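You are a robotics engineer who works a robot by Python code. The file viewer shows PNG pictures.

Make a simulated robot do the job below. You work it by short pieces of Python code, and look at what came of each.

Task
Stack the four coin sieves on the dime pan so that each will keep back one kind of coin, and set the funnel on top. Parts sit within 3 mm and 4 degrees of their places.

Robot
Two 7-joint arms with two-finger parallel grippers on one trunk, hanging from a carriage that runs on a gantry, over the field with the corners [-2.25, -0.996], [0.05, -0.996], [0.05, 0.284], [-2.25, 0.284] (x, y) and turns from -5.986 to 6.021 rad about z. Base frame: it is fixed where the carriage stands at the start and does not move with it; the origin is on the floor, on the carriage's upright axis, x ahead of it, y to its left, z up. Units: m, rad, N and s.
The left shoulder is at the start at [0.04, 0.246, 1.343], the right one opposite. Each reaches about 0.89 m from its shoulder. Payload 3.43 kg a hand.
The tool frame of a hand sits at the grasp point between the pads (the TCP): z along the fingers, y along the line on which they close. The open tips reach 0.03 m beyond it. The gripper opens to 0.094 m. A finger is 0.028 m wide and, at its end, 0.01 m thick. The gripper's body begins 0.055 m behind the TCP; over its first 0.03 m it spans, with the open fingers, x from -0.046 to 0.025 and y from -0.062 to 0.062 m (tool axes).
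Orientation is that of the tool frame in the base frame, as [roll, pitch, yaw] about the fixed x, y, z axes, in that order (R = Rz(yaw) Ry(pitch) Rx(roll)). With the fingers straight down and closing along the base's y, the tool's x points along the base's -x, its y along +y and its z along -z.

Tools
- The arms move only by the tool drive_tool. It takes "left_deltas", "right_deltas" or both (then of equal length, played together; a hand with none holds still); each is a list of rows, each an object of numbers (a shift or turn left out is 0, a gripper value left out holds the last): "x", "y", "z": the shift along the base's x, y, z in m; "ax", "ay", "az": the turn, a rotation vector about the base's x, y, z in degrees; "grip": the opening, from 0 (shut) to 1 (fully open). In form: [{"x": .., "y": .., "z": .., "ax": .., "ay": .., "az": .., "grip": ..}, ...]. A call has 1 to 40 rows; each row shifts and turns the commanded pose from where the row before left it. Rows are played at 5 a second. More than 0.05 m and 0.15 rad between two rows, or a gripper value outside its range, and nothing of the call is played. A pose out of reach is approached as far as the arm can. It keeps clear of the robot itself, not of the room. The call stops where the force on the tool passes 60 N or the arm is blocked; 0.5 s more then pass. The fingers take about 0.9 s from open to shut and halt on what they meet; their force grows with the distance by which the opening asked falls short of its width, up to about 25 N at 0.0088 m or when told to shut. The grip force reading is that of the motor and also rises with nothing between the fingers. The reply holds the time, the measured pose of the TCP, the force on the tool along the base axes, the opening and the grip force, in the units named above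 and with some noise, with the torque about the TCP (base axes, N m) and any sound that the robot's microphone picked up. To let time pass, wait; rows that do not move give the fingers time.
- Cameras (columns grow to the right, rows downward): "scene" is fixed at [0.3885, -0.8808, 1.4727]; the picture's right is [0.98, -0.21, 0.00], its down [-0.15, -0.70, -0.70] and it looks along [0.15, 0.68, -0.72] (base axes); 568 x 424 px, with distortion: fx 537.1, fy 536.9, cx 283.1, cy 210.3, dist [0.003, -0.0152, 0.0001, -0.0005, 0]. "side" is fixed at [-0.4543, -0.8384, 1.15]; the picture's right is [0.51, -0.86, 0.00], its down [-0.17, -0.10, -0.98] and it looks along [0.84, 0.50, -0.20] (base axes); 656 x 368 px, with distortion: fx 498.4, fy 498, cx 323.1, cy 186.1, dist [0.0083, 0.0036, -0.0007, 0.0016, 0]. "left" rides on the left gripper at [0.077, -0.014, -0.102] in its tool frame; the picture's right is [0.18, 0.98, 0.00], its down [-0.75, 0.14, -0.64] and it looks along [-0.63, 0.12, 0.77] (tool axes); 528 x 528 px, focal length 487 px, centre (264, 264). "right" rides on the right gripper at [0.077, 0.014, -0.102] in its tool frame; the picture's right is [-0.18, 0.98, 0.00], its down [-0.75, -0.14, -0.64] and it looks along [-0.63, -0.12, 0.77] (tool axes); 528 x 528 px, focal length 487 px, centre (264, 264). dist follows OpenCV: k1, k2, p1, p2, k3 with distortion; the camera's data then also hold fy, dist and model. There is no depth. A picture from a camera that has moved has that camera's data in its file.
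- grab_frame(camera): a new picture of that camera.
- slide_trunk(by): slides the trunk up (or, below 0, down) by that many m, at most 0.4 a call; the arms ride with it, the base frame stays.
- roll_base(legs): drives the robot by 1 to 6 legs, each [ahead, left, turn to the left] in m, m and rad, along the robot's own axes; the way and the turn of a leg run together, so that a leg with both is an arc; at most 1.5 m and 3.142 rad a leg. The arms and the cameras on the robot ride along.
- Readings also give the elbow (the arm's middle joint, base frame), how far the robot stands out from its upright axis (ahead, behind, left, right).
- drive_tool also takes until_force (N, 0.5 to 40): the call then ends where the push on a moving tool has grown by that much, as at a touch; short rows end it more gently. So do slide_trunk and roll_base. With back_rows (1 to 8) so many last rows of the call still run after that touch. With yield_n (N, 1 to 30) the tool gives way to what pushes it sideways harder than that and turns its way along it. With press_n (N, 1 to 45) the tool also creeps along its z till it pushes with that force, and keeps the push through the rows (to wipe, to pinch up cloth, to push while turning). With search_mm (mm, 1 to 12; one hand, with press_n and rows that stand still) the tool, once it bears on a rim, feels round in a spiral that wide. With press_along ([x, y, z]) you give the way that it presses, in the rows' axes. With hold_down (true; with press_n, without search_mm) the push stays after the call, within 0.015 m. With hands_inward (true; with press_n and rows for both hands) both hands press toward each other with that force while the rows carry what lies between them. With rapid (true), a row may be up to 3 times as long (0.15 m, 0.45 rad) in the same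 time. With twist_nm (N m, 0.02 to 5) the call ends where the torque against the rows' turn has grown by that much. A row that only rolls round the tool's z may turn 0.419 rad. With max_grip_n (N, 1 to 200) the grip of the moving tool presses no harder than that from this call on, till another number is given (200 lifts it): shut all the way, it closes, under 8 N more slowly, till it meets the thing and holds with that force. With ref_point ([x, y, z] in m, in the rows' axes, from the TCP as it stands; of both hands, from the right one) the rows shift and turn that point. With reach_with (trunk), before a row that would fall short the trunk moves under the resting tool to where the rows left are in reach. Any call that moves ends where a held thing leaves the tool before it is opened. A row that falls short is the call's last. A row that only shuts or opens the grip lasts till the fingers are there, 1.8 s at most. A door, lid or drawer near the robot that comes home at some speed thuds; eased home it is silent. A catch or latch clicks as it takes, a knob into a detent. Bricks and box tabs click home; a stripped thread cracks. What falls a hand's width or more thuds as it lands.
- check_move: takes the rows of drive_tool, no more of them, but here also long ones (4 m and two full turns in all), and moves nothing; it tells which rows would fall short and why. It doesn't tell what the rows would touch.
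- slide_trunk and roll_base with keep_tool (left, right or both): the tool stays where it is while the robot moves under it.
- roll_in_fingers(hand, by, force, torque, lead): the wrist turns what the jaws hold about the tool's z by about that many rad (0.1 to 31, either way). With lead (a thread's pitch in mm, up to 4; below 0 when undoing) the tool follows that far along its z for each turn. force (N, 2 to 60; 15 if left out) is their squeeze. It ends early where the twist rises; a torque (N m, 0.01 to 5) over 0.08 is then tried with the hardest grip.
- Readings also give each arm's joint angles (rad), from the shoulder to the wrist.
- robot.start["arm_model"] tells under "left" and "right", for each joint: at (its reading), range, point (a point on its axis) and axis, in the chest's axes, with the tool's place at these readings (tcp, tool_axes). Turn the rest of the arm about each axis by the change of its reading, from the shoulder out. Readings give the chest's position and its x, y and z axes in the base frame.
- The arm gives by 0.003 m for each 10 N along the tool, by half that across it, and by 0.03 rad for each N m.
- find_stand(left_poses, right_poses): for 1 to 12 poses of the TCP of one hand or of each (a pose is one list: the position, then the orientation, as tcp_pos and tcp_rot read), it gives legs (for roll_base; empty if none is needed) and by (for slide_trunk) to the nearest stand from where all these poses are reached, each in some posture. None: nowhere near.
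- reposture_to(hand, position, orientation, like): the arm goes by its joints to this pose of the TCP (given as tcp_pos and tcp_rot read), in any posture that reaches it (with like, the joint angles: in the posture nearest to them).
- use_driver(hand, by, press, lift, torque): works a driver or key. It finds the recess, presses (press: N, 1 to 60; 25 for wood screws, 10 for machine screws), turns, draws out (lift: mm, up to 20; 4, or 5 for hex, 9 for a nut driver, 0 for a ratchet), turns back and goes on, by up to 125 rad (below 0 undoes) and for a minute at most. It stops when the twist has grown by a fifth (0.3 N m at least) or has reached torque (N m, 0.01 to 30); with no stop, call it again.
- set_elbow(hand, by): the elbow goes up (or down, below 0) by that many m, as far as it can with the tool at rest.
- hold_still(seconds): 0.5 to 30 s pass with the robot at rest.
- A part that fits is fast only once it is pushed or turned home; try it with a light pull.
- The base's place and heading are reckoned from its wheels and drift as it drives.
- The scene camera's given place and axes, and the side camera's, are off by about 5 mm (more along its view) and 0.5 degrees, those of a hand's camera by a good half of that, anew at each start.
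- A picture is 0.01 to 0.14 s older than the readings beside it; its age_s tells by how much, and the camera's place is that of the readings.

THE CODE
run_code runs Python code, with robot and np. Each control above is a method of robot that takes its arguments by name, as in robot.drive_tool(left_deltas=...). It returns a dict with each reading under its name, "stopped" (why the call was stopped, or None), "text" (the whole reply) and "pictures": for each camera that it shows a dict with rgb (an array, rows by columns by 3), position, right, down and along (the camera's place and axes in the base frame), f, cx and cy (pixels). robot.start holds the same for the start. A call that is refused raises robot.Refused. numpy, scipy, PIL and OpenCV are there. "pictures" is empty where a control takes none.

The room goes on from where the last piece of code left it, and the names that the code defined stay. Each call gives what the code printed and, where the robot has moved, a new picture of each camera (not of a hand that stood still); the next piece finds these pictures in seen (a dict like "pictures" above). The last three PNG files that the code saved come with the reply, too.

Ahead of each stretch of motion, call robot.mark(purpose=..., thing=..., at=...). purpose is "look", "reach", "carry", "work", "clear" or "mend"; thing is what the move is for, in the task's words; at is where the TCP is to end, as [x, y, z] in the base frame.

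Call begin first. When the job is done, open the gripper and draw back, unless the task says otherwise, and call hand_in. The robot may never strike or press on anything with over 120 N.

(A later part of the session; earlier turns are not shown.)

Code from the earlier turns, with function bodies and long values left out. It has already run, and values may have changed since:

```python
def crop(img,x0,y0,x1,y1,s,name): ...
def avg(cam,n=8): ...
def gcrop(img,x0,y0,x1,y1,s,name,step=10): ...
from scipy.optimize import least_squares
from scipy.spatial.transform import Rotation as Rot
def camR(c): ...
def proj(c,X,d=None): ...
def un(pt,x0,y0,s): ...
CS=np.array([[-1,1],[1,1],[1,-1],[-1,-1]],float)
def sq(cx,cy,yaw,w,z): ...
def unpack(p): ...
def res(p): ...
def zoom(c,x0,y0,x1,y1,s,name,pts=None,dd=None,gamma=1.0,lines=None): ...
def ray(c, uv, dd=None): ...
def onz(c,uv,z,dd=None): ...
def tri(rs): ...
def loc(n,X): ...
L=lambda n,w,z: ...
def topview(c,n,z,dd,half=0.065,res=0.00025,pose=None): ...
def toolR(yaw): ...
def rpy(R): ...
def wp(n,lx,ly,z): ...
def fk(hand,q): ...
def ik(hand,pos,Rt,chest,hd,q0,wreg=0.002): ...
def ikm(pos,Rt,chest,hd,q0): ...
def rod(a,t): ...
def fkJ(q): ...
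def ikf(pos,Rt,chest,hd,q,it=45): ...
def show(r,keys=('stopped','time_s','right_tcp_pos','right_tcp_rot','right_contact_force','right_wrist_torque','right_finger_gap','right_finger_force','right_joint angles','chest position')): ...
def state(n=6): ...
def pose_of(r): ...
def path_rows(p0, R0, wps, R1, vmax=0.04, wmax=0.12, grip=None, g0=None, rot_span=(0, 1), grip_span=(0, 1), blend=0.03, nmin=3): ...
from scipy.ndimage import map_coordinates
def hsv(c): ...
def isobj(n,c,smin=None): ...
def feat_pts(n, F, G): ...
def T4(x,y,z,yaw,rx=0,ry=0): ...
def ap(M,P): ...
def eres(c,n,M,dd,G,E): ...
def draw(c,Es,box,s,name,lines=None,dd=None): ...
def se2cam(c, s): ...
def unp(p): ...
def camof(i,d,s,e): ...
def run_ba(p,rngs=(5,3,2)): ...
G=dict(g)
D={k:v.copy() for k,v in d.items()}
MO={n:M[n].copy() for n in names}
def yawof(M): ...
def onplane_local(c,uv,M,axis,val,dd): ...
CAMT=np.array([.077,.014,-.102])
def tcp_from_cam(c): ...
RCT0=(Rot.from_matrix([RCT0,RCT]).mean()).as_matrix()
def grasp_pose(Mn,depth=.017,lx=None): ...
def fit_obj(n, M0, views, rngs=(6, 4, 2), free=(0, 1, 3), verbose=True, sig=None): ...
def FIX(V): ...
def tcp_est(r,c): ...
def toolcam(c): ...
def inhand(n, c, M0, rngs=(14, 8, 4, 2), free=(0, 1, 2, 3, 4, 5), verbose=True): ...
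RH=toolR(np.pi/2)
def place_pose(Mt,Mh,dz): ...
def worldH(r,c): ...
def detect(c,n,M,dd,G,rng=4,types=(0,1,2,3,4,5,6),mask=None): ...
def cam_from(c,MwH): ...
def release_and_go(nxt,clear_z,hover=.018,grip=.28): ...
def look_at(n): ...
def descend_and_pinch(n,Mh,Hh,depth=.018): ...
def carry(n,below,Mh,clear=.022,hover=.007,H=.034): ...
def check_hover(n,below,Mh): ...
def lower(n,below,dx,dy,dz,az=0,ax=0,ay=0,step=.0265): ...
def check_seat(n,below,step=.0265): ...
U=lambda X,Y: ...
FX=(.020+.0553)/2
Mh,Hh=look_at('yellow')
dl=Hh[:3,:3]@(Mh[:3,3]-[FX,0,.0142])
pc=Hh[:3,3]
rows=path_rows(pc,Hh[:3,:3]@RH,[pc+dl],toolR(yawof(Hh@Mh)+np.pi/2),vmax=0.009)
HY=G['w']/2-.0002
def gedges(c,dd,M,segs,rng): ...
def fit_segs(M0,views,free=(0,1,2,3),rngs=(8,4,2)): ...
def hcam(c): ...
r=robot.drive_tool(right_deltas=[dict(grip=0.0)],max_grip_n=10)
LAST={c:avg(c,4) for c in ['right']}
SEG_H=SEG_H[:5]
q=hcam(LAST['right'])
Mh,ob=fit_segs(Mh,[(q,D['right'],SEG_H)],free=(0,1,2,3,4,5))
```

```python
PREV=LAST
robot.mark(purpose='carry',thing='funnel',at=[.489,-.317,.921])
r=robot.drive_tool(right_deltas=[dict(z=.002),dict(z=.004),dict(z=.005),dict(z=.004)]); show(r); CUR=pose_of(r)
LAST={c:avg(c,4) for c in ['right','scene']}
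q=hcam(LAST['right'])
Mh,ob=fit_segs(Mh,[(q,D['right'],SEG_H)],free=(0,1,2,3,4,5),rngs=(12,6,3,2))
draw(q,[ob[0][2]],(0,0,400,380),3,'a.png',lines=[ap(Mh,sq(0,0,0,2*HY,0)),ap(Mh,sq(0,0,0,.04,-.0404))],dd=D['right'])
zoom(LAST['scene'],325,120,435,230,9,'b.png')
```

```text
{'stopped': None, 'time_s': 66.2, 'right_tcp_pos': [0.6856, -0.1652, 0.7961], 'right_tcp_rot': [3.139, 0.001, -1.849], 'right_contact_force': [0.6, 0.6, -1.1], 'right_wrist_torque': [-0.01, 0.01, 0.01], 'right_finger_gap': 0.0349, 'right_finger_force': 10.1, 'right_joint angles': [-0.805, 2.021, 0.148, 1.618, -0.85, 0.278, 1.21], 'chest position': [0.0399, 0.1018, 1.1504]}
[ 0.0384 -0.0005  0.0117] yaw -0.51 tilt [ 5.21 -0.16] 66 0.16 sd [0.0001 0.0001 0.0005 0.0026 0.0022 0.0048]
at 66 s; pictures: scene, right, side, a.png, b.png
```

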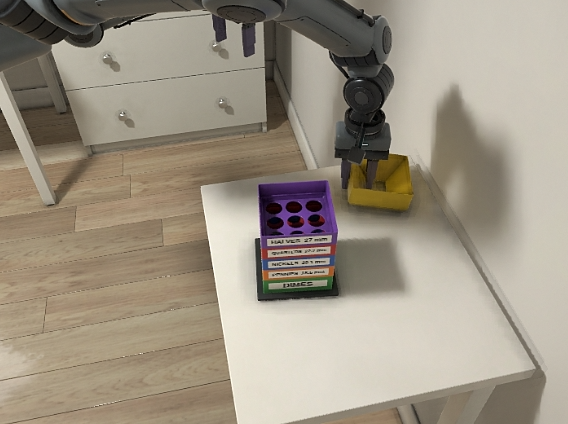

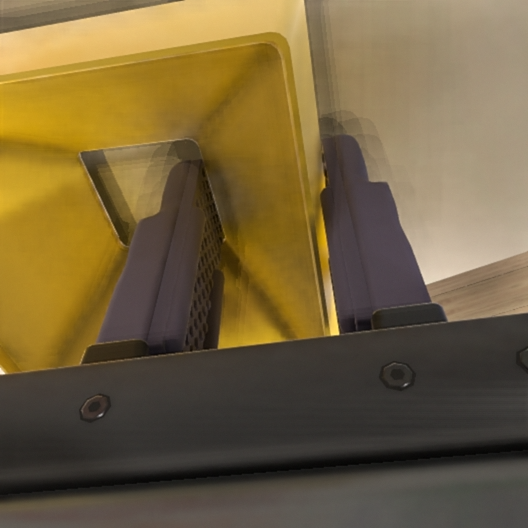

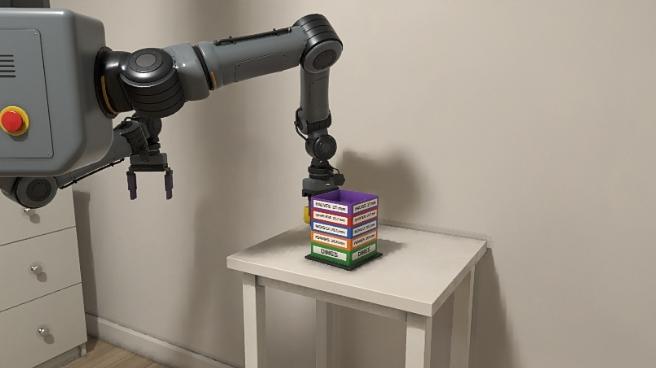

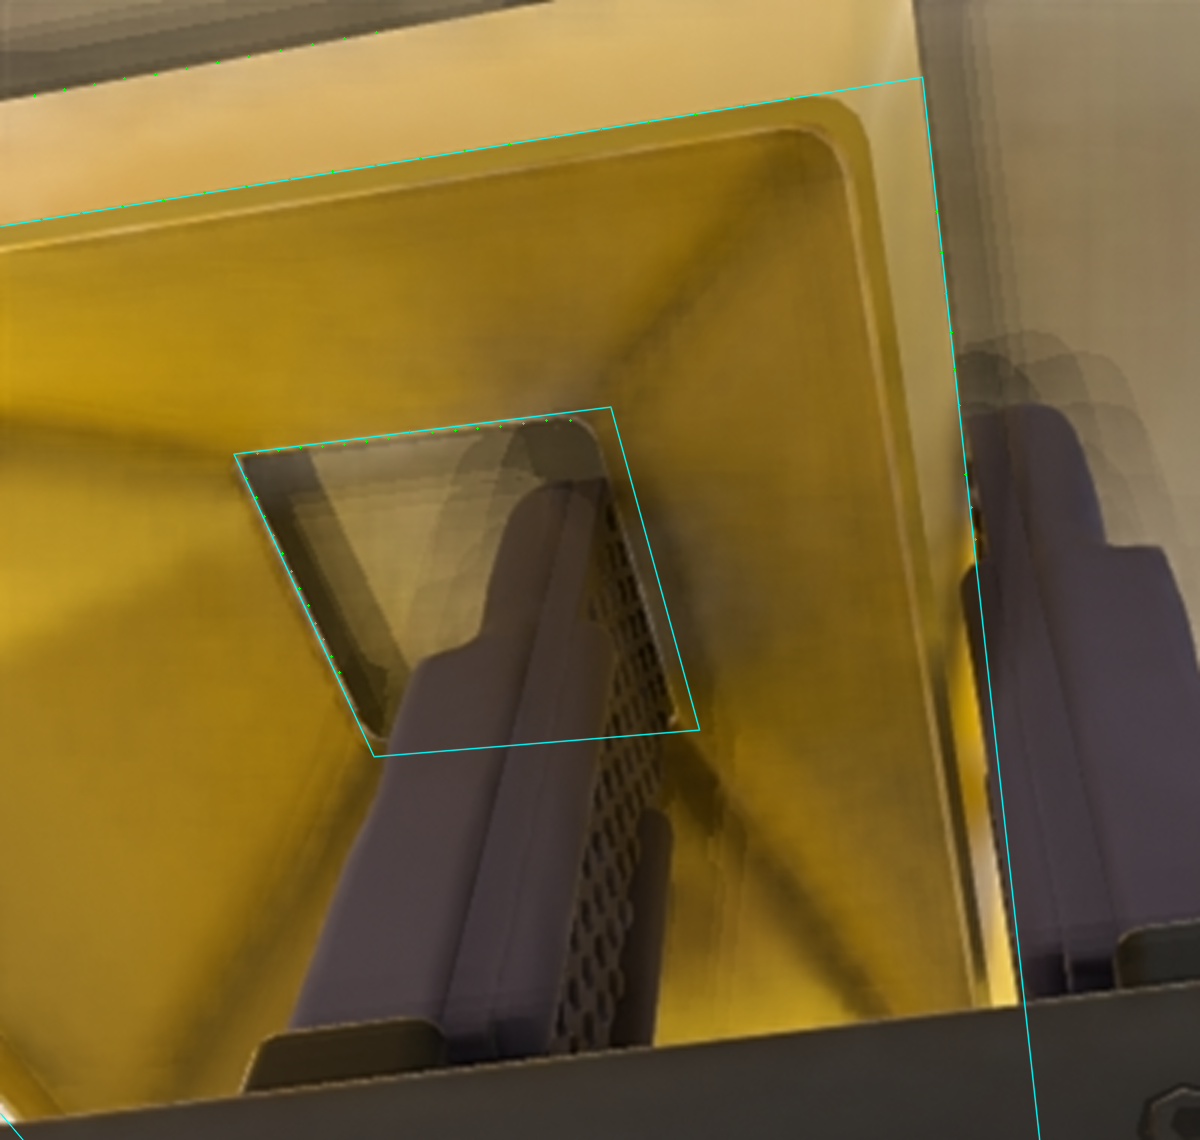

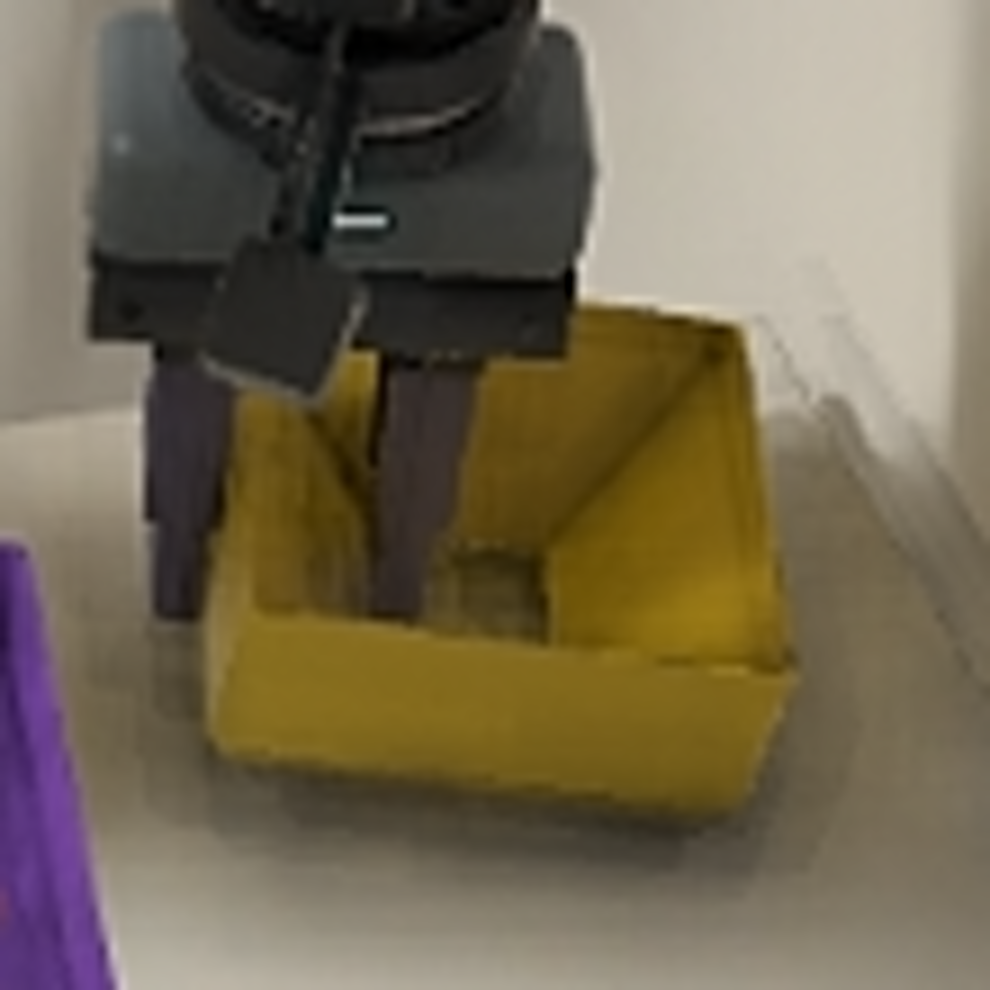

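```python
SEG_T=[((-.048,-HY,0),(.02,-HY,0),25,0),((-.01,-HY,-.038),(.03,-HY,-.038),15,0),((-HY,-.048,-.038),(-HY,-.02,-.038),15,0),
       ((-.016,-.02,-.0395),(.017,-.02,-.0395),15,0),((.02,-.017,-.041),(.02,.008,-.041),12,0),((-HY,-.05,0),(-HY,-.03,0),12,0),((-.02,-.016,-.040),(-.02,.012,-.040),12,0)]
M0=T4(.0415,-.0005,.0115,0,0,np.radians(6.5))
Mh,ob=fit_segs(M0,[(q,D['right'],SEG_T)],free=(0,1,2,3,4,5),rngs=(8,5,3,2))
draw(q,[ob[0][2]],(0,0,400,380),3,'a.png',lines=[ap(Mh,sq(0,0,0,2*HY,0)),ap(Mh,sq(0,0,0,.04,-.0404))],dd=D['right'])
gp2=r['right_finger_gap']/2
print('tips in funnel frame',ap(np.linalg.inv(Mh),np.array([[gp2,0,-.03],[-gp2,0,-.03]])).round(4))
print('throat edge, wall bottom in hand',ap(Mh,np.array([[-.02,0,-.04],[-HY,0,-.038],[-HY,0,0]])).round(4))
Hh=worldH(r,LAST['right']); print('foot edges z',ap(Hh@Mh,np.array([[.05,0,-.0456],[-.05,0,-.0456]])).round(4))
q0_=hcam(PREV['right'])
M1,ob=fit_segs(T4(.0385,-.0005,.016,0,0,np.radians(1.7)),[(q0_,D['right'],SEG_H)],free=(0,1,2,3,4,5),rngs=(3,2))
draw(q0_,[ob[0][2]],(0,0,400,380),3,'b.png',lines=[ap(M1,sq(0,0,0,2*HY,0)),ap(M1,sq(0,0,0,.04,-.0404))],dd=D['right'])
print('before: tips in funnel frame',ap(np.linalg.inv(M1),np.array([[.01885,0,-.03],[-.01885,0,-.03]])).round(4))
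```

```text
[ 0.0414 -0.0006  0.0116] yaw -0.25 tilt [ 6.75 -0.26] 82 0.16 sd [0.0001 0.0001 0.0004 0.0024 0.0021 0.0022]
tips in funnel frame [[-0.0189  0.0003 -0.0442]
 [-0.0536  0.0001 -0.0483]]
throat edge, wall bottom in hand [[ 0.0169 -0.0003 -0.0257]
 [-0.0181 -0.0002 -0.0196]
 [-0.0136 -0.0004  0.0182]]
foot edges z [[ 0.7673 -0.1885  0.7564]
 [ 0.672  -0.1608  0.7683]]
[ 0.0381 -0.0004  0.016 ] yaw 0.22 tilt [ 1.66 -0.22] 80 0.14 sd [0.0001 0.0001 0.0004 0.0022 0.002  0.0046]
before: tips in funnel frame [[-0.018   0.0003 -0.0466]
 [-0.0556  0.0005 -0.0477]]
at 66 s; pictures: a.png, b.png
```

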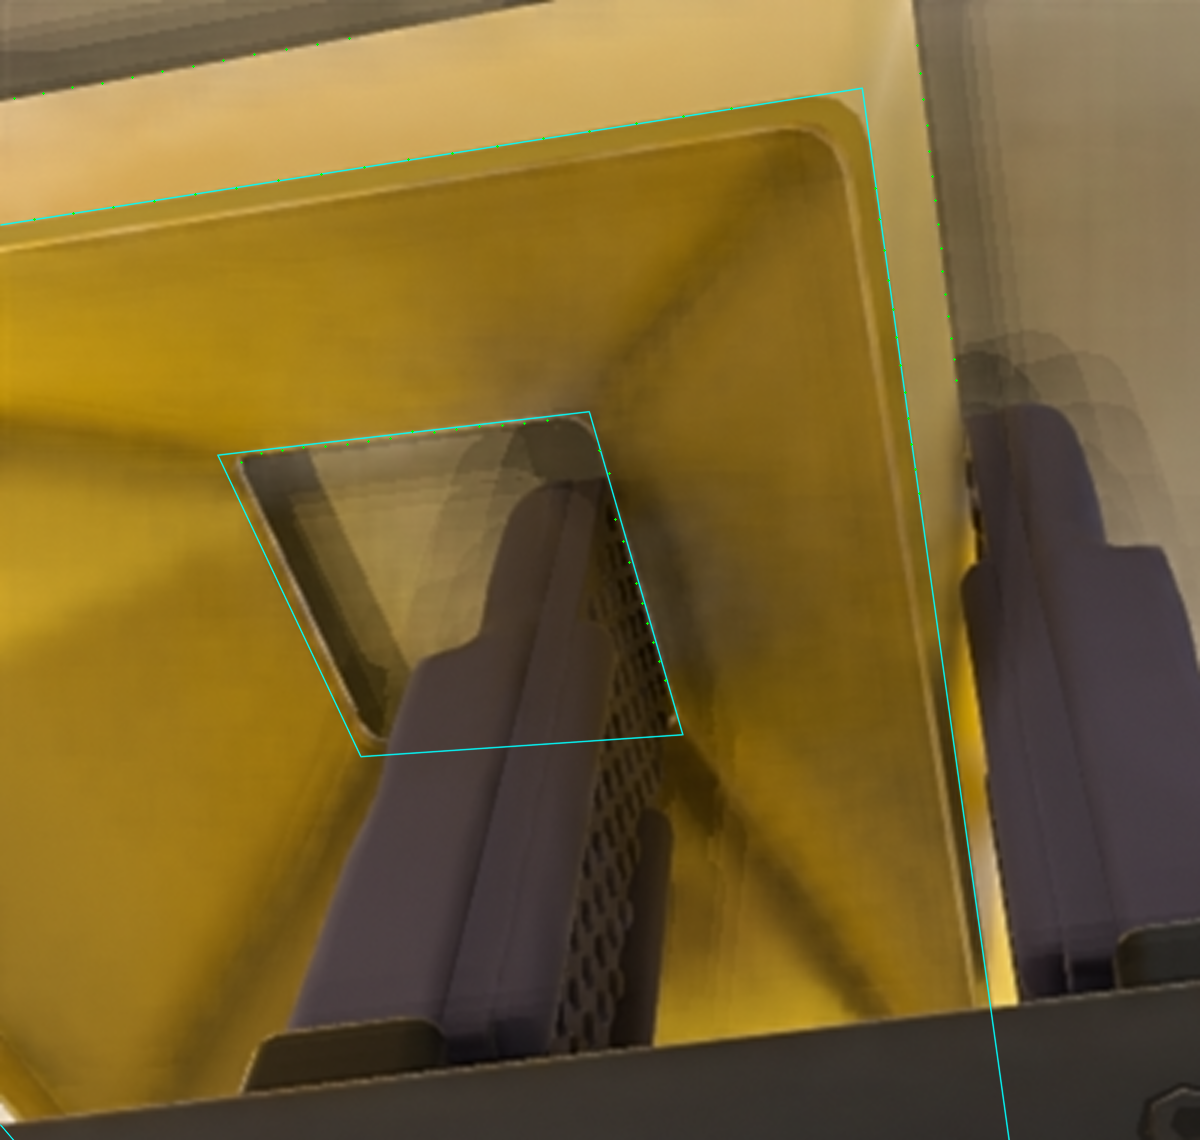

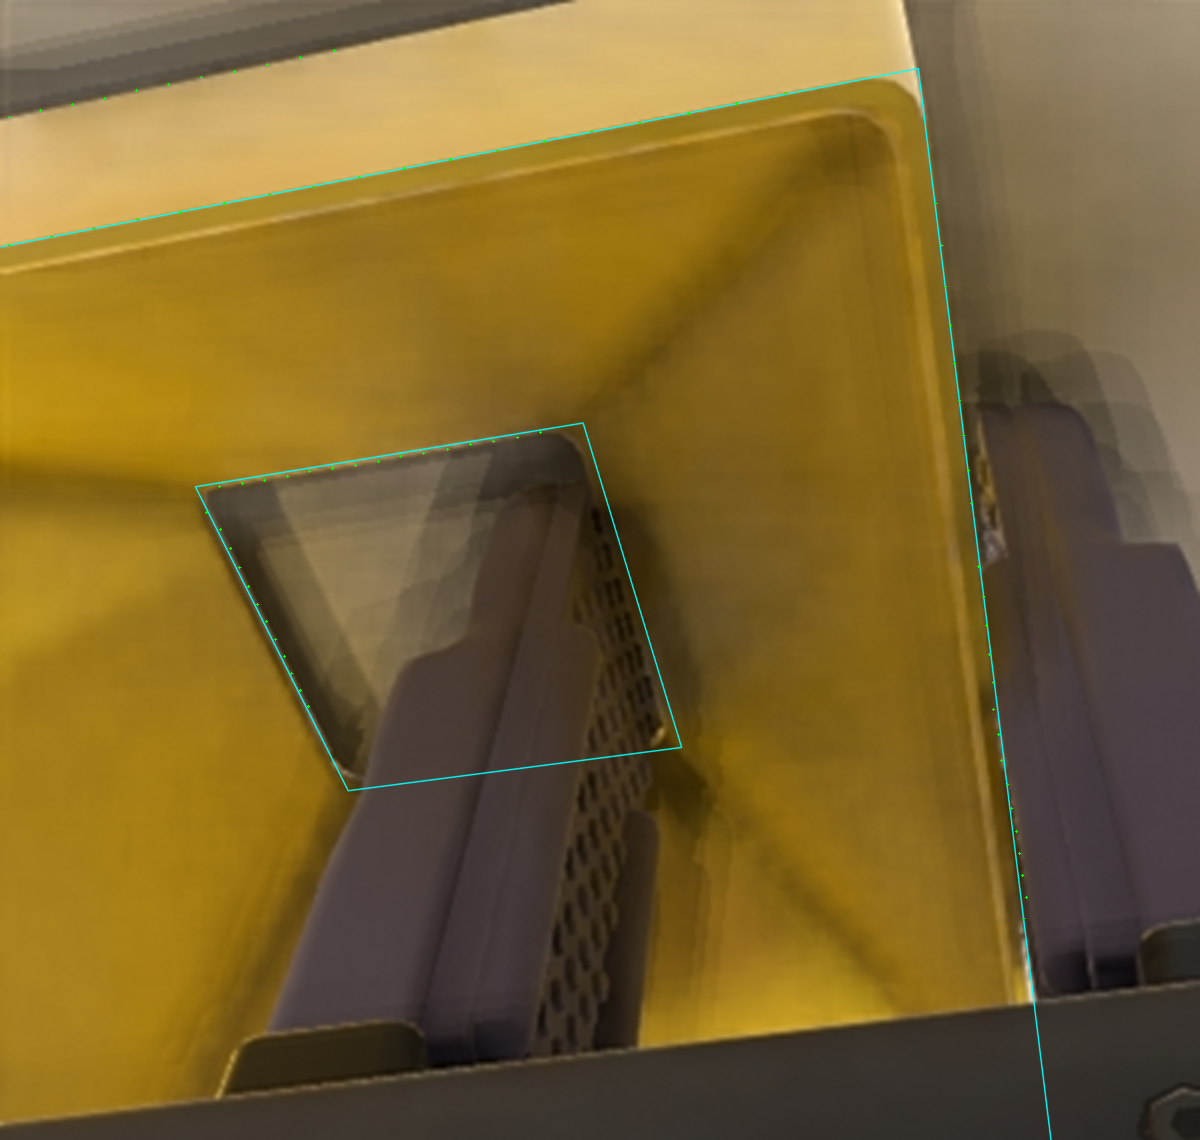

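```python
r=robot.hold_still(seconds=2.0); show(r)
LAST={c:avg(c,4) for c in ['right','scene']}
q=hcam(LAST['right'])
Mh2,ob=fit_segs(Mh,[(q,D['right'],SEG_T)],free=(0,1,2,3,4,5),rngs=(8,5,3,2))
gp2=r['right_finger_gap']/2
print('tips in funnel frame',ap(np.linalg.inv(Mh2),np.array([[gp2,0,-.03],[-gp2,0,-.03]])).round(4))
```

```text
{'stopped': None, 'time_s': 68.2, 'right_tcp_pos': [0.6857, -0.1652, 0.7961], 'right_tcp_rot': [3.14, 0.001, -1.849], 'right_contact_force': [0.1, -0.1, -0.2], 'right_wrist_torque': [0.0, 0.0, -0.02], 'right_finger_gap': 0.0349, 'right_finger_force': 9.7, 'right_joint angles': [-0.805, 2.021, 0.148, 1.618, -0.85, 0.278, 1.21], 'chest position': [0.0399, 0.1018, 1.1504]}
[ 0.0414 -0.0006  0.0117] yaw -0.24 tilt [ 6.77 -0.24] 84 0.17 sd [0.0001 0.0001 0.0004 0.0024 0.0021 0.0021]
tips in funnel frame [[-0.0189  0.0003 -0.0442]
 [-0.0536  0.0002 -0.0483]]
at 68 s; pictures: scene, side
```

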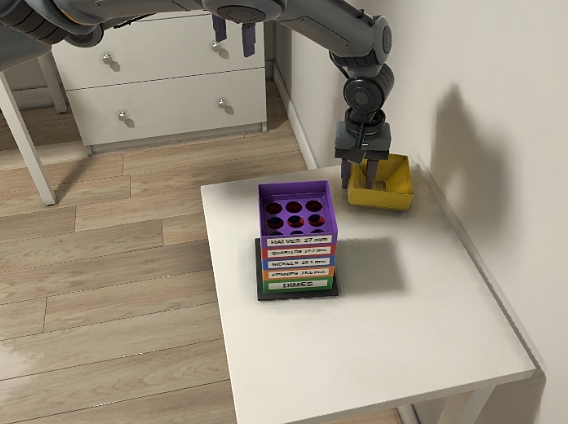

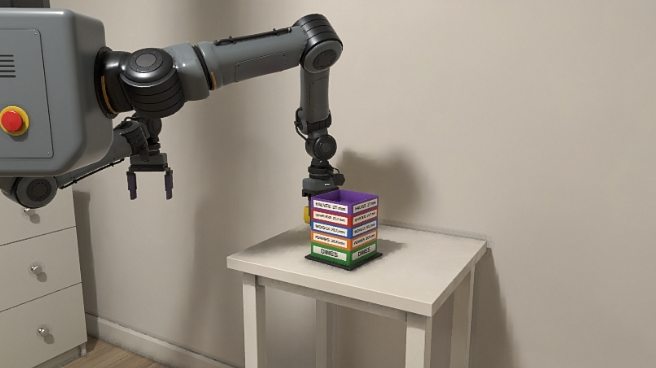

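```python
Mh=Mh2
pc=(tcp_est(r,LAST['right'])*2+np.array([.6851,-.1640,.7966]))/3
AIMF=np.array([.5267,-.3218]); yawF=np.radians(-7.85); hy=yawF-yawof(Mh)
far=ap(Mh,np.array([[HY,0,-.038]]))[0]; cH=np.array([far[0]-.0550,ap(Mh,np.array([[0,0,-.042]]))[0][1]]); print('stack centre in hand frame',cH)
Rz=Rot.from_euler('z',hy).as_matrix()[:2,:2]
tp=np.r_[AIMF-[.001,-.0007]-Rz@cH,.897+.040+.006]; tR=toolR(hy+np.pi/2)
rows=path_rows(pc,pose_of(r)[1],[np.r_[pc[:2],.968],np.r_[tp[:2],.968],tp],tR,vmax=0.028,rot_span=(.3,.9),blend=.04)
ck=robot.check_move(right_deltas=rows)['text']; print(len(rows),tp,ck); assert ck.startswith('every row')
robot.mark(purpose='carry',thing='funnel',at=[float(tp[0]),float(tp[1]),.928])
r=robot.drive_tool(right_deltas=rows); show(r); CUR=pose_of(r)
LAST={c:avg(c,6) for c in ['right','scene','side']}
q=hcam(LAST['right'])
Mh,ob=fit_segs(Mh,[(q,D['right'],SEG_T)],free=(0,1,2,3,4,5),rngs=(8,5,3,2))
Hh=worldH(r,LAST['right']); Mw=Hh@Mh; print('by hand',Mw[:3,3].round(4),np.degrees(yawof(Mw)).round(2),np.degrees(Mw[:2,2]).round(2))
for (c,dd),box,sc,nm in zip(FIX(LAST),[(235,120,365,270),(285,150,405,260)],(7,9),('a.png','b.png')):
    zoom(c,*box,sc,nm,lines=[ap(Mw,sq(0,0,0,G['w'],0)),ap(Mw,sq(0,0,0,G['w'],-.038))],dd=dd)
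zoom(q,0,0,400,380,3,'c.png',dd=D['right'],lines=[ap(np.linalg.inv(Hh)@MO['purple'],sq(0,0,0,2*HY,0))])
```

```text
stack centre in hand frame [ 0.03702052 -0.00042862]
23 [ 0.48906212 -0.31577377  0.943     ] every row is in reach
{'stopped': None, 'time_s': 73.1, 'right_tcp_pos': [0.49, -0.3149, 0.9426], 'right_tcp_rot': [-3.14, 0.0, -1.707], 'right_contact_force': [-0.6, -0.6, 0.2], 'right_wrist_torque': [-0.02, 0.03, -0.02], 'right_finger_gap': 0.0349, 'right_finger_force': 9.6, 'right_joint angles': [0.648, 2.382, -1.098, 2.194, -0.993, 0.351, 0.773], 'chest position': [0.0409, 0.101, 1.1511]}
[ 0.0414 -0.0007  0.0118] yaw -0.15 tilt [ 6.85 -0.13] 89 0.13 sd [0.0001 0.0001 0.0003 0.0024 0.0021 0.002 ]
by hand [ 0.5304 -0.3204  0.9542] -8.01 [ 6.69 -1.02]
at 73 s; pictures: scene, right, side, a.png, b.png, c.png
```

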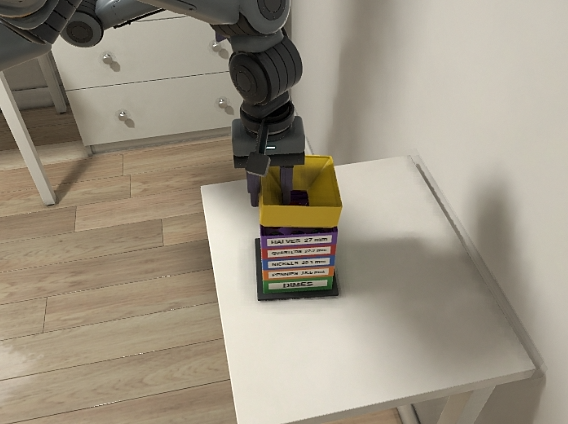

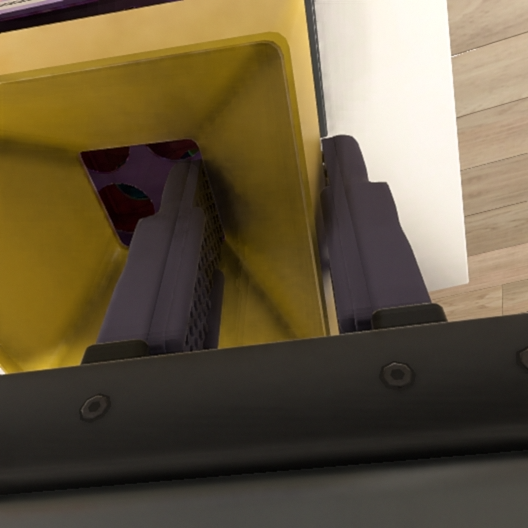

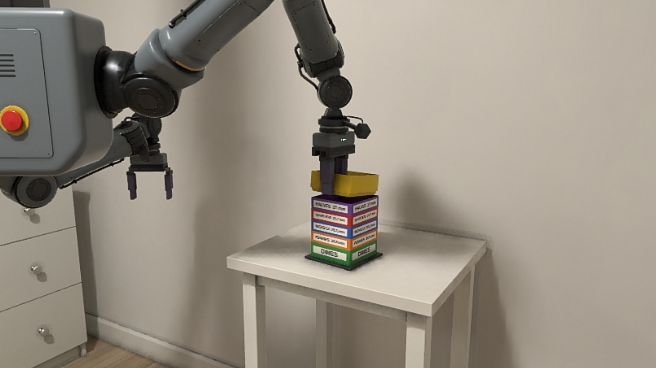

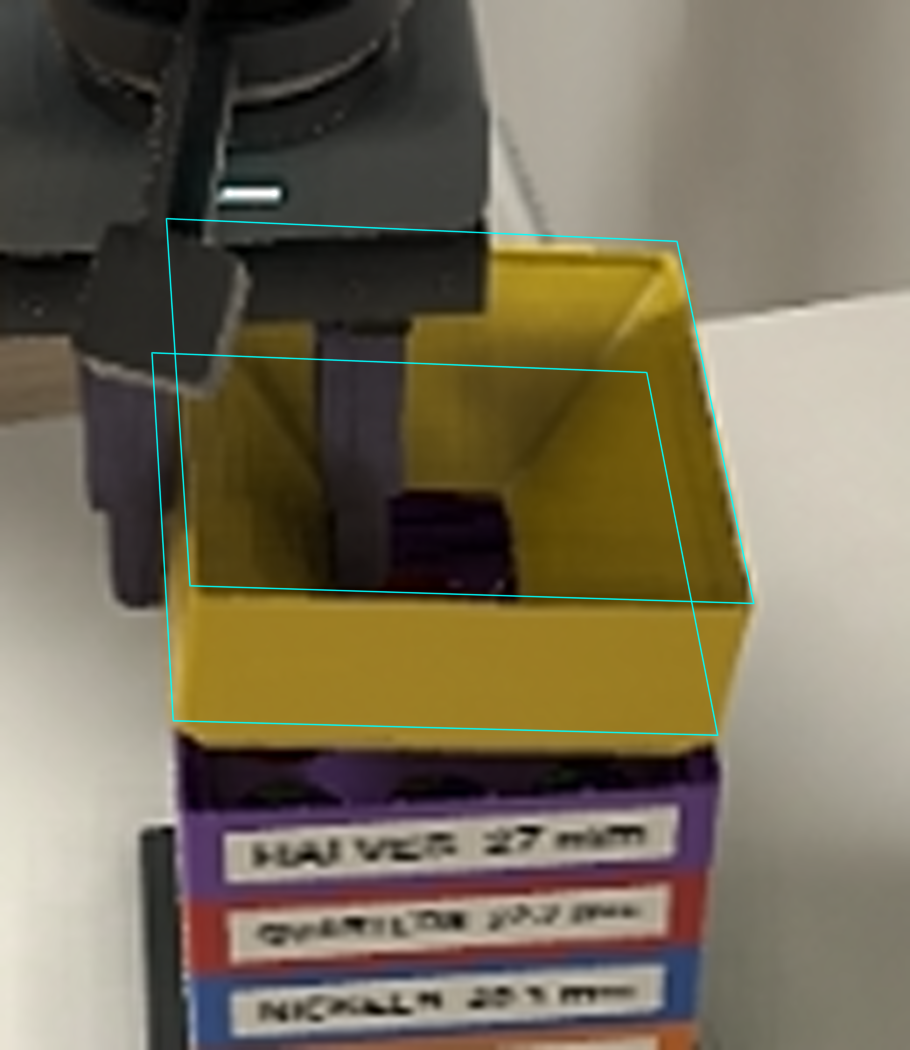

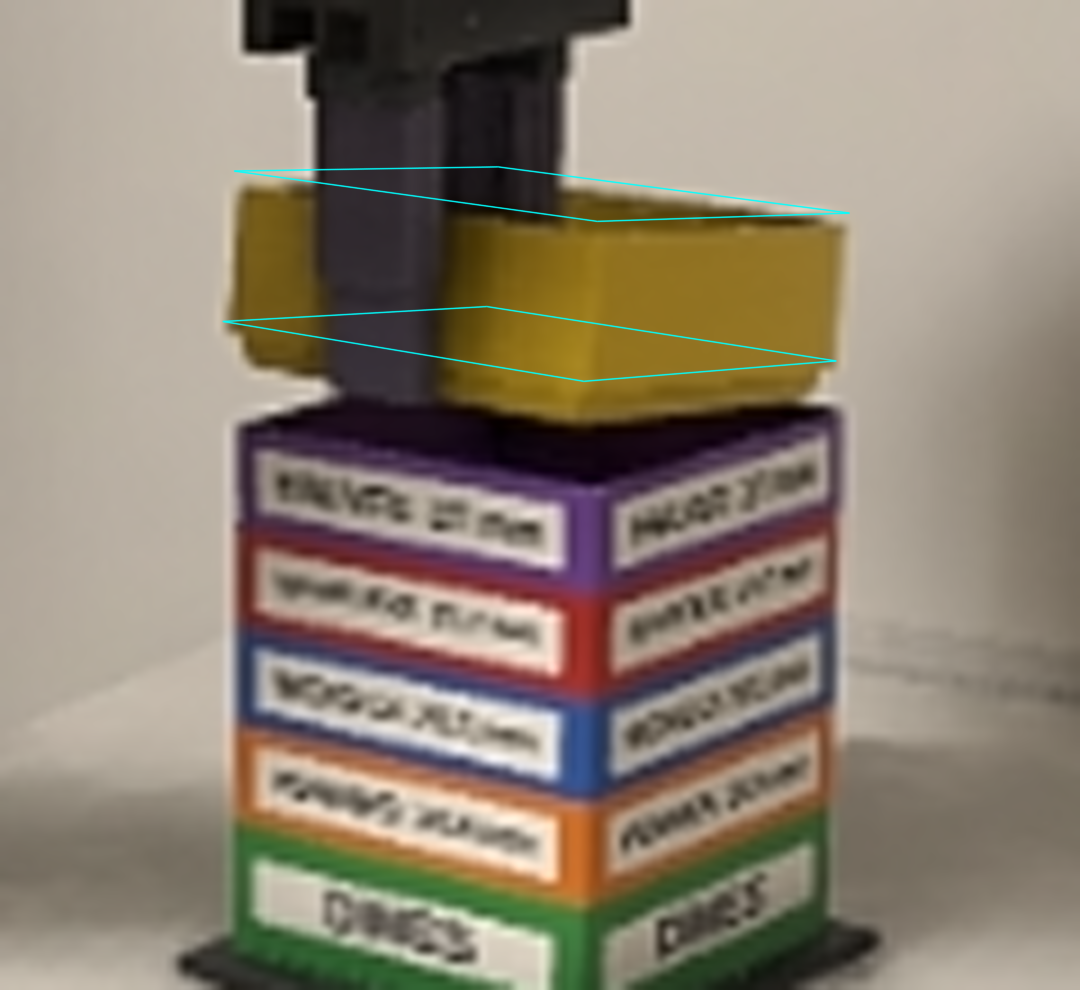

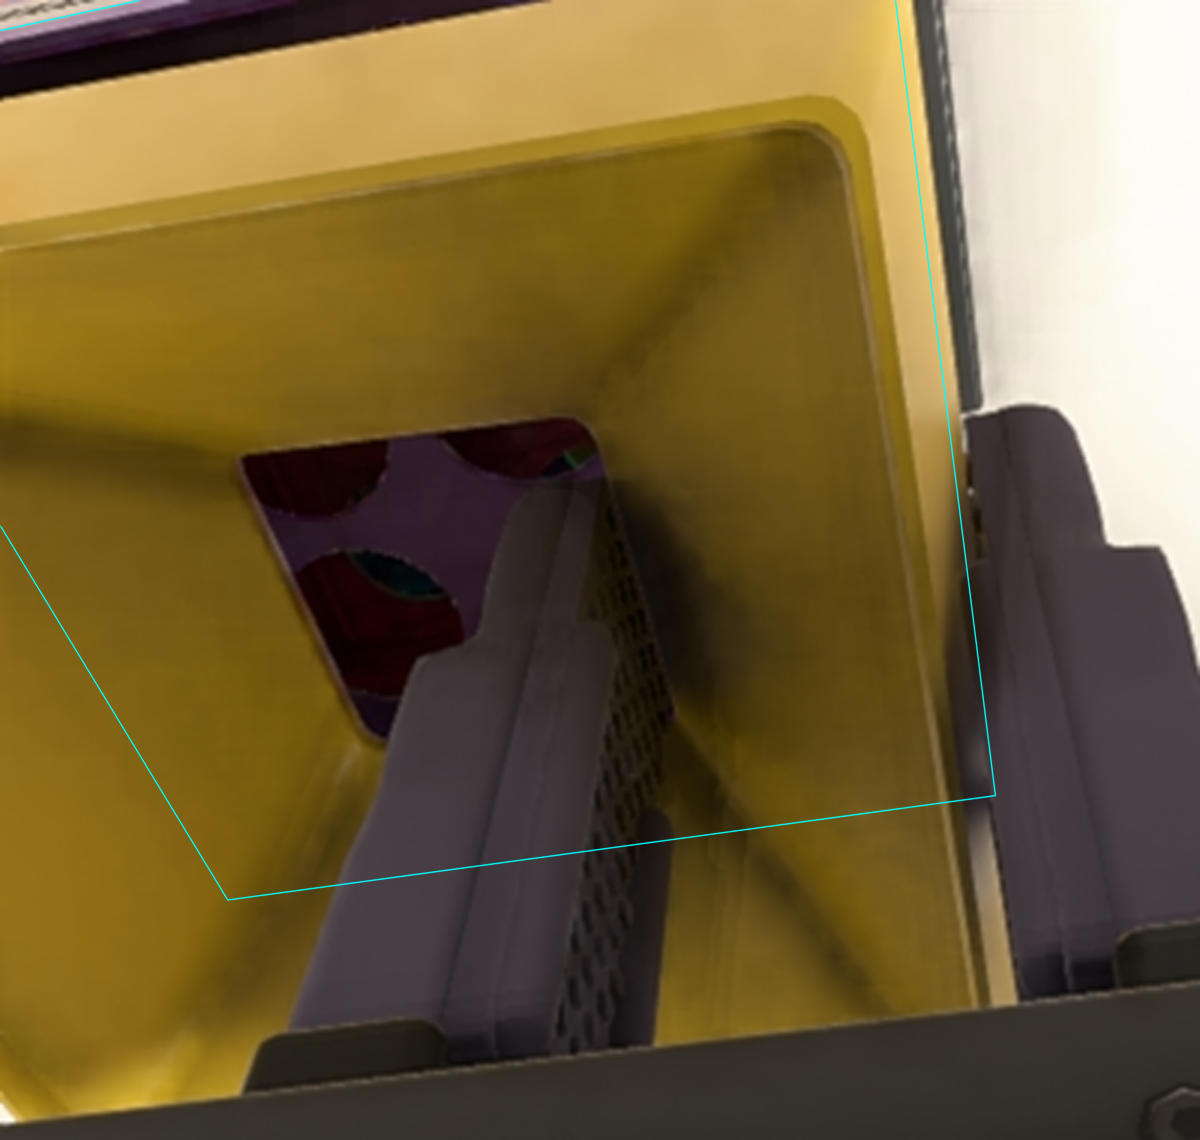

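```python
RC=.0037
def vsil(c,M,z0,z1,n=10):
    cp=ap(np.linalg.inv(M),np.array([c['position']]))[0]; out=[]
    v=cp[:2]/np.linalg.norm(cp[:2]); t=np.array([-v[1],v[0]])
    for sgn in (1,-1):
        best=None
        for k in CS:
            ce=k*(HY-RC); w_=cp[:2]-ce; w_/=np.linalg.norm(w_); tt=sgn*np.array([-w_[1],w_[0]]); p_=ce+RC*tt
            d_=p_-cp[:2]; a=(d_@t*sgn)/(-d_@v)
            if best is None or a>best[0]: best=(a,p_)
        out.append((tuple(best[1])+(z0,),tuple(best[1])+(z1,),n,0))
    return out
(cs_,ds_),(cd_,dd_)=FIX(LAST)
M0=Mw.copy(); M0[:3,3]+=[.0005,-.001,-.0025]
sg_sc=[((.02,HY,0),(.048,HY,0),8,0),((HY,-.045,0),(HY,.045,0),18,0),((-.045,-HY,0),(.045,-HY,0),18,0),((-HY,-.048,-.038),(-HY,-.025,-.038),6,0),((-.002,.02,-.041),(.016,.02,-.041),6,0)]+vsil(cs_,M0,-.005,-.033)[:1]
sg_sd=vsil(cd_,M0,-.005,-.033)+[((-.045,-HY,0),(.04,-HY,0),12,0),((HY,-.04,0),(HY,.03,0),10,0),((-.048,HY,0),(-.025,HY,0),5,0)]
Mf,ob=fit_segs(M0,[(cs_,ds_,sg_sc),(cd_,dd_,sg_sd)],free=(0,1,2,3),rngs=(2,1.5))
for (c,dd,E),box,sc,nm in zip(ob,[(235,120,365,270),(285,150,405,260)],(7,9),('a.png','b.png')):
    draw(c,[E],box,sc,nm,lines=[ap(Mf,sq(0,0,0,2*HY,0)),ap(Mf,sq(0,0,0,2*HY,-.038))],dd=dd)
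Mp,_=fit_obj('purple',MO['purple'],FIX(LAST),free=(0,1,2,3))
Mp2,_=fit_segs(MO['purple'],[(cs_,ds_,vsil(cs_,MO['purple'],-.004,-.022)),(cd_,dd_,vsil(cd_,MO['purple'],-.004,-.022))],free=(0,1),rngs=(2,1.5))
Mi=np.linalg.inv(MO['purple'])
for nm,M_ in(('fixed',Mf),('hand',Mw)):
    print(nm,'in purple frame: far wall bottom, far foot, near foot, near wall bottom\n',(ap(Mi@M_,np.array([[HY,0,-.038],[.0505,0,-.046],[-.0505,0,-.046],[-HY,0,-.038]]))*1000).round(1))
print('outer tip',(ap(Mi@Hh,np.array([[-.01745,0,-.03]]))*1000).round(1))
print('purple -y rim by hand cam',onplane_local(cam_from(LAST['right'],Hh),un((60,33),0,0,3),MO['purple'],2,0,D['right']))
zoom(q,0,0,130,60,9,'c.png',gamma=.6,dd=D['right'],lines=[ap(np.linalg.inv(Hh)@MO['purple'],sq(0,0,0,2*HY,0))])
```

```text
[ 0.5311 -0.32    0.9512] yaw -7.81 tilt [ 6.69 -1.  ] 109 0.27 sd [0.0004 0.0006 0.0006 0.0096]
purple [ 0.5266 -0.3227  0.897 ] yaw -7.91 tilt [0. 0.] [(34, 0.05), (26, 0.07)] sd [0.0007 0.0005 0.0005 0.0098]
[ 0.5282 -0.3197  0.8967] yaw -7.87 tilt [0. 0.] 37 0.28 sd [0.0007 0.001 ]
fixed in purple frame: far wall bottom, far foot, near foot, near wall bottom
 [[ 54.7   3.3  10.2]
 [ 48.8   3.3   2.8]
 [-51.5   3.2  14.7]
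 [-55.4   3.2  23.3]]
hand in purple frame: far wall bottom, far foot, near foot, near wall bottom
 [[ 54.    2.6  13.2]
 [ 48.2   2.6   5.9]
 [-52.1   2.9  17.8]
 [-56.1   2.9  26.3]]
outer tip [[-55.3   3.3  15.6]]
purple -y rim by hand cam [ 0.0221 -0.0542  0.    ]
at 73 s; pictures: a.png, b.png, c.png
```

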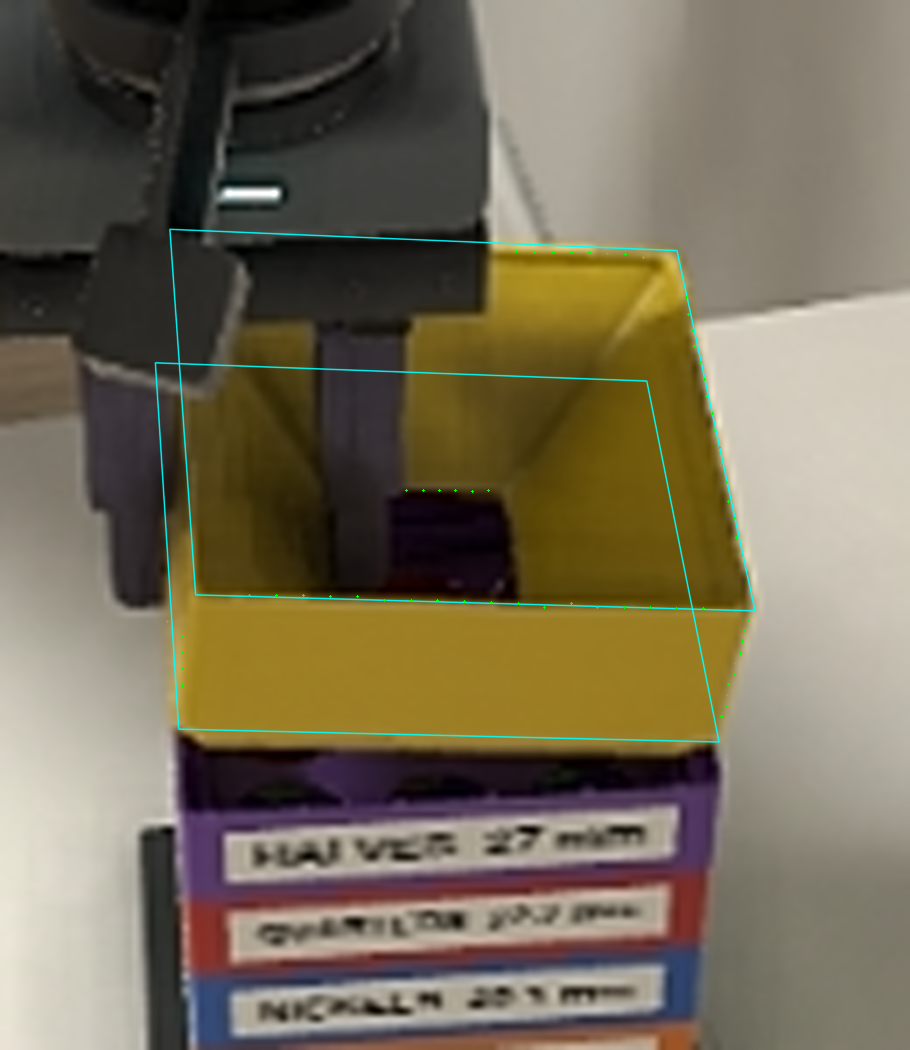

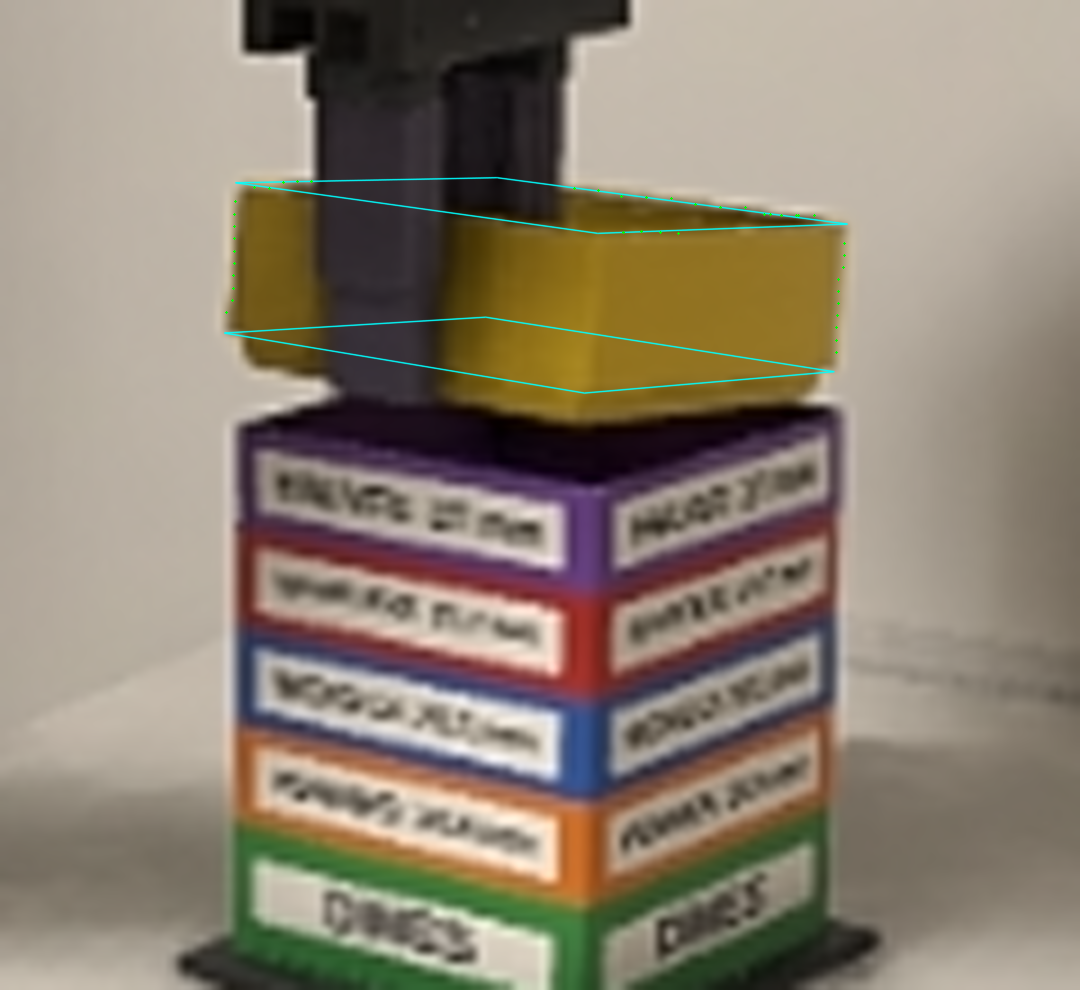

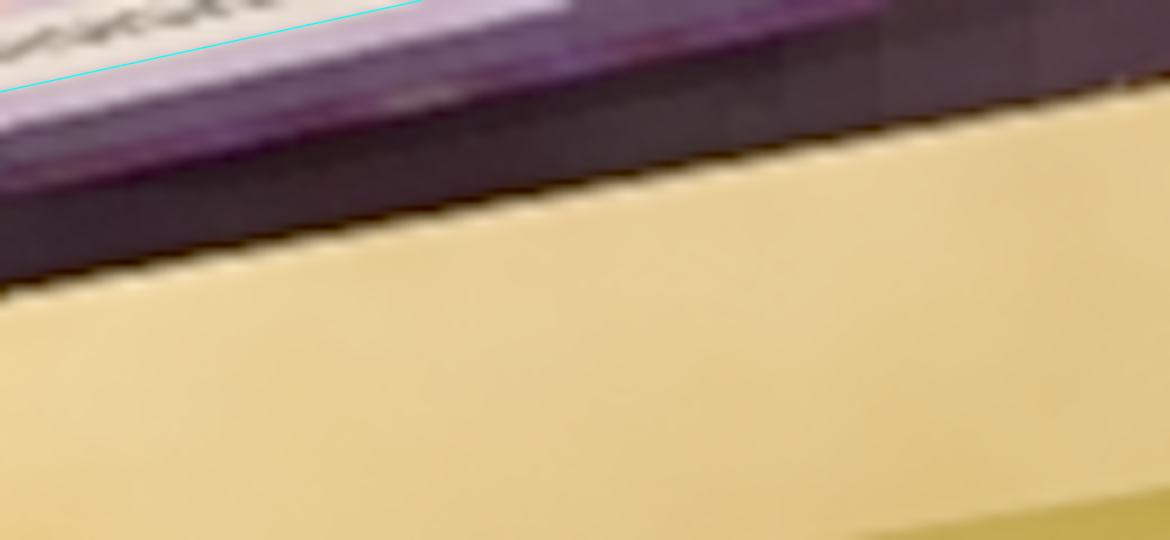

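```python
robot.mark(purpose='carry',thing='funnel',at=[.490,-.3158,.929])
rows=[dict(x=.0006,y=-.0008,z=-.001)]+[dict(z=-.003)]*2+[dict(z=-.0015)]*7
r=robot.drive_tool(right_deltas=rows,until_force=3); show(r); CUR=pose_of(r)
LAST={c:avg(c,6) for c in ['right','scene','side']}
q=hcam(LAST['right'])
Mh,ob=fit_segs(Mh,[(q,D['right'],SEG_T)],free=(0,1,2,3,4,5),rngs=(12,8,5,3,2))
Hh=worldH(r,LAST['right']); Mw=Hh@Mh
print((ap(Mi@Mw,np.array([[HY,0,-.038],[.0505,0,-.046],[-.0505,0,-.046],[-HY,0,-.038]]))*1000).round(1),'outer tip',(ap(Mi@Hh,np.array([[-.01745,0,-.03]]))*1000).round(1))
for (c,dd),box,sc,nm in zip(FIX(LAST),[(235,130,365,270),(295,160,395,240)],(7,11),('a.png','b.png')):
    zoom(c,*box,sc,nm,gamma=.7)
draw(q,[ob[0][2]],(0,0,400,380),3,'c.png',lines=[ap(Mh,sq(0,0,0,2*HY,0))],dd=D['right'])
```

```text
{'stopped': "stopped in row 9 (right hand): the force on the tool changed by as much as was asked; the commanded pose now lies on the row's line, as far along as the tool got", 'time_s': 75.3, 'right_tcp_pos': [0.4896, -0.3163, 0.9309], 'right_tcp_rot': [-3.136, -0.001, -1.71], 'right_contact_force': [0.1, -0.7, 1.3], 'right_wrist_torque': [-0.01, -0.07, 0.01], 'right_finger_gap': 0.0349, 'right_finger_force': 10.0, 'right_joint angles': [0.648, 2.361, -1.126, 2.187, -0.974, 0.325, 0.771], 'chest position': [0.041, 0.1009, 1.1511]}
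[ 0.0413 -0.0007  0.012 ] yaw -0.11 tilt [ 6.69 -0.19] 93 0.13 sd [0.0001 0.0001 0.0003 0.0024 0.0021 0.0019]
[[ 54.6   0.2   2.2]
 [ 48.8   0.2  -5.2]
 [-51.6   0.5   6. ]
 [-55.6   0.5  14.5]] outer tip [[-54.8   1.    3.8]]
at 75 s; pictures: scene, right, side, a.png, b.png, c.png
```

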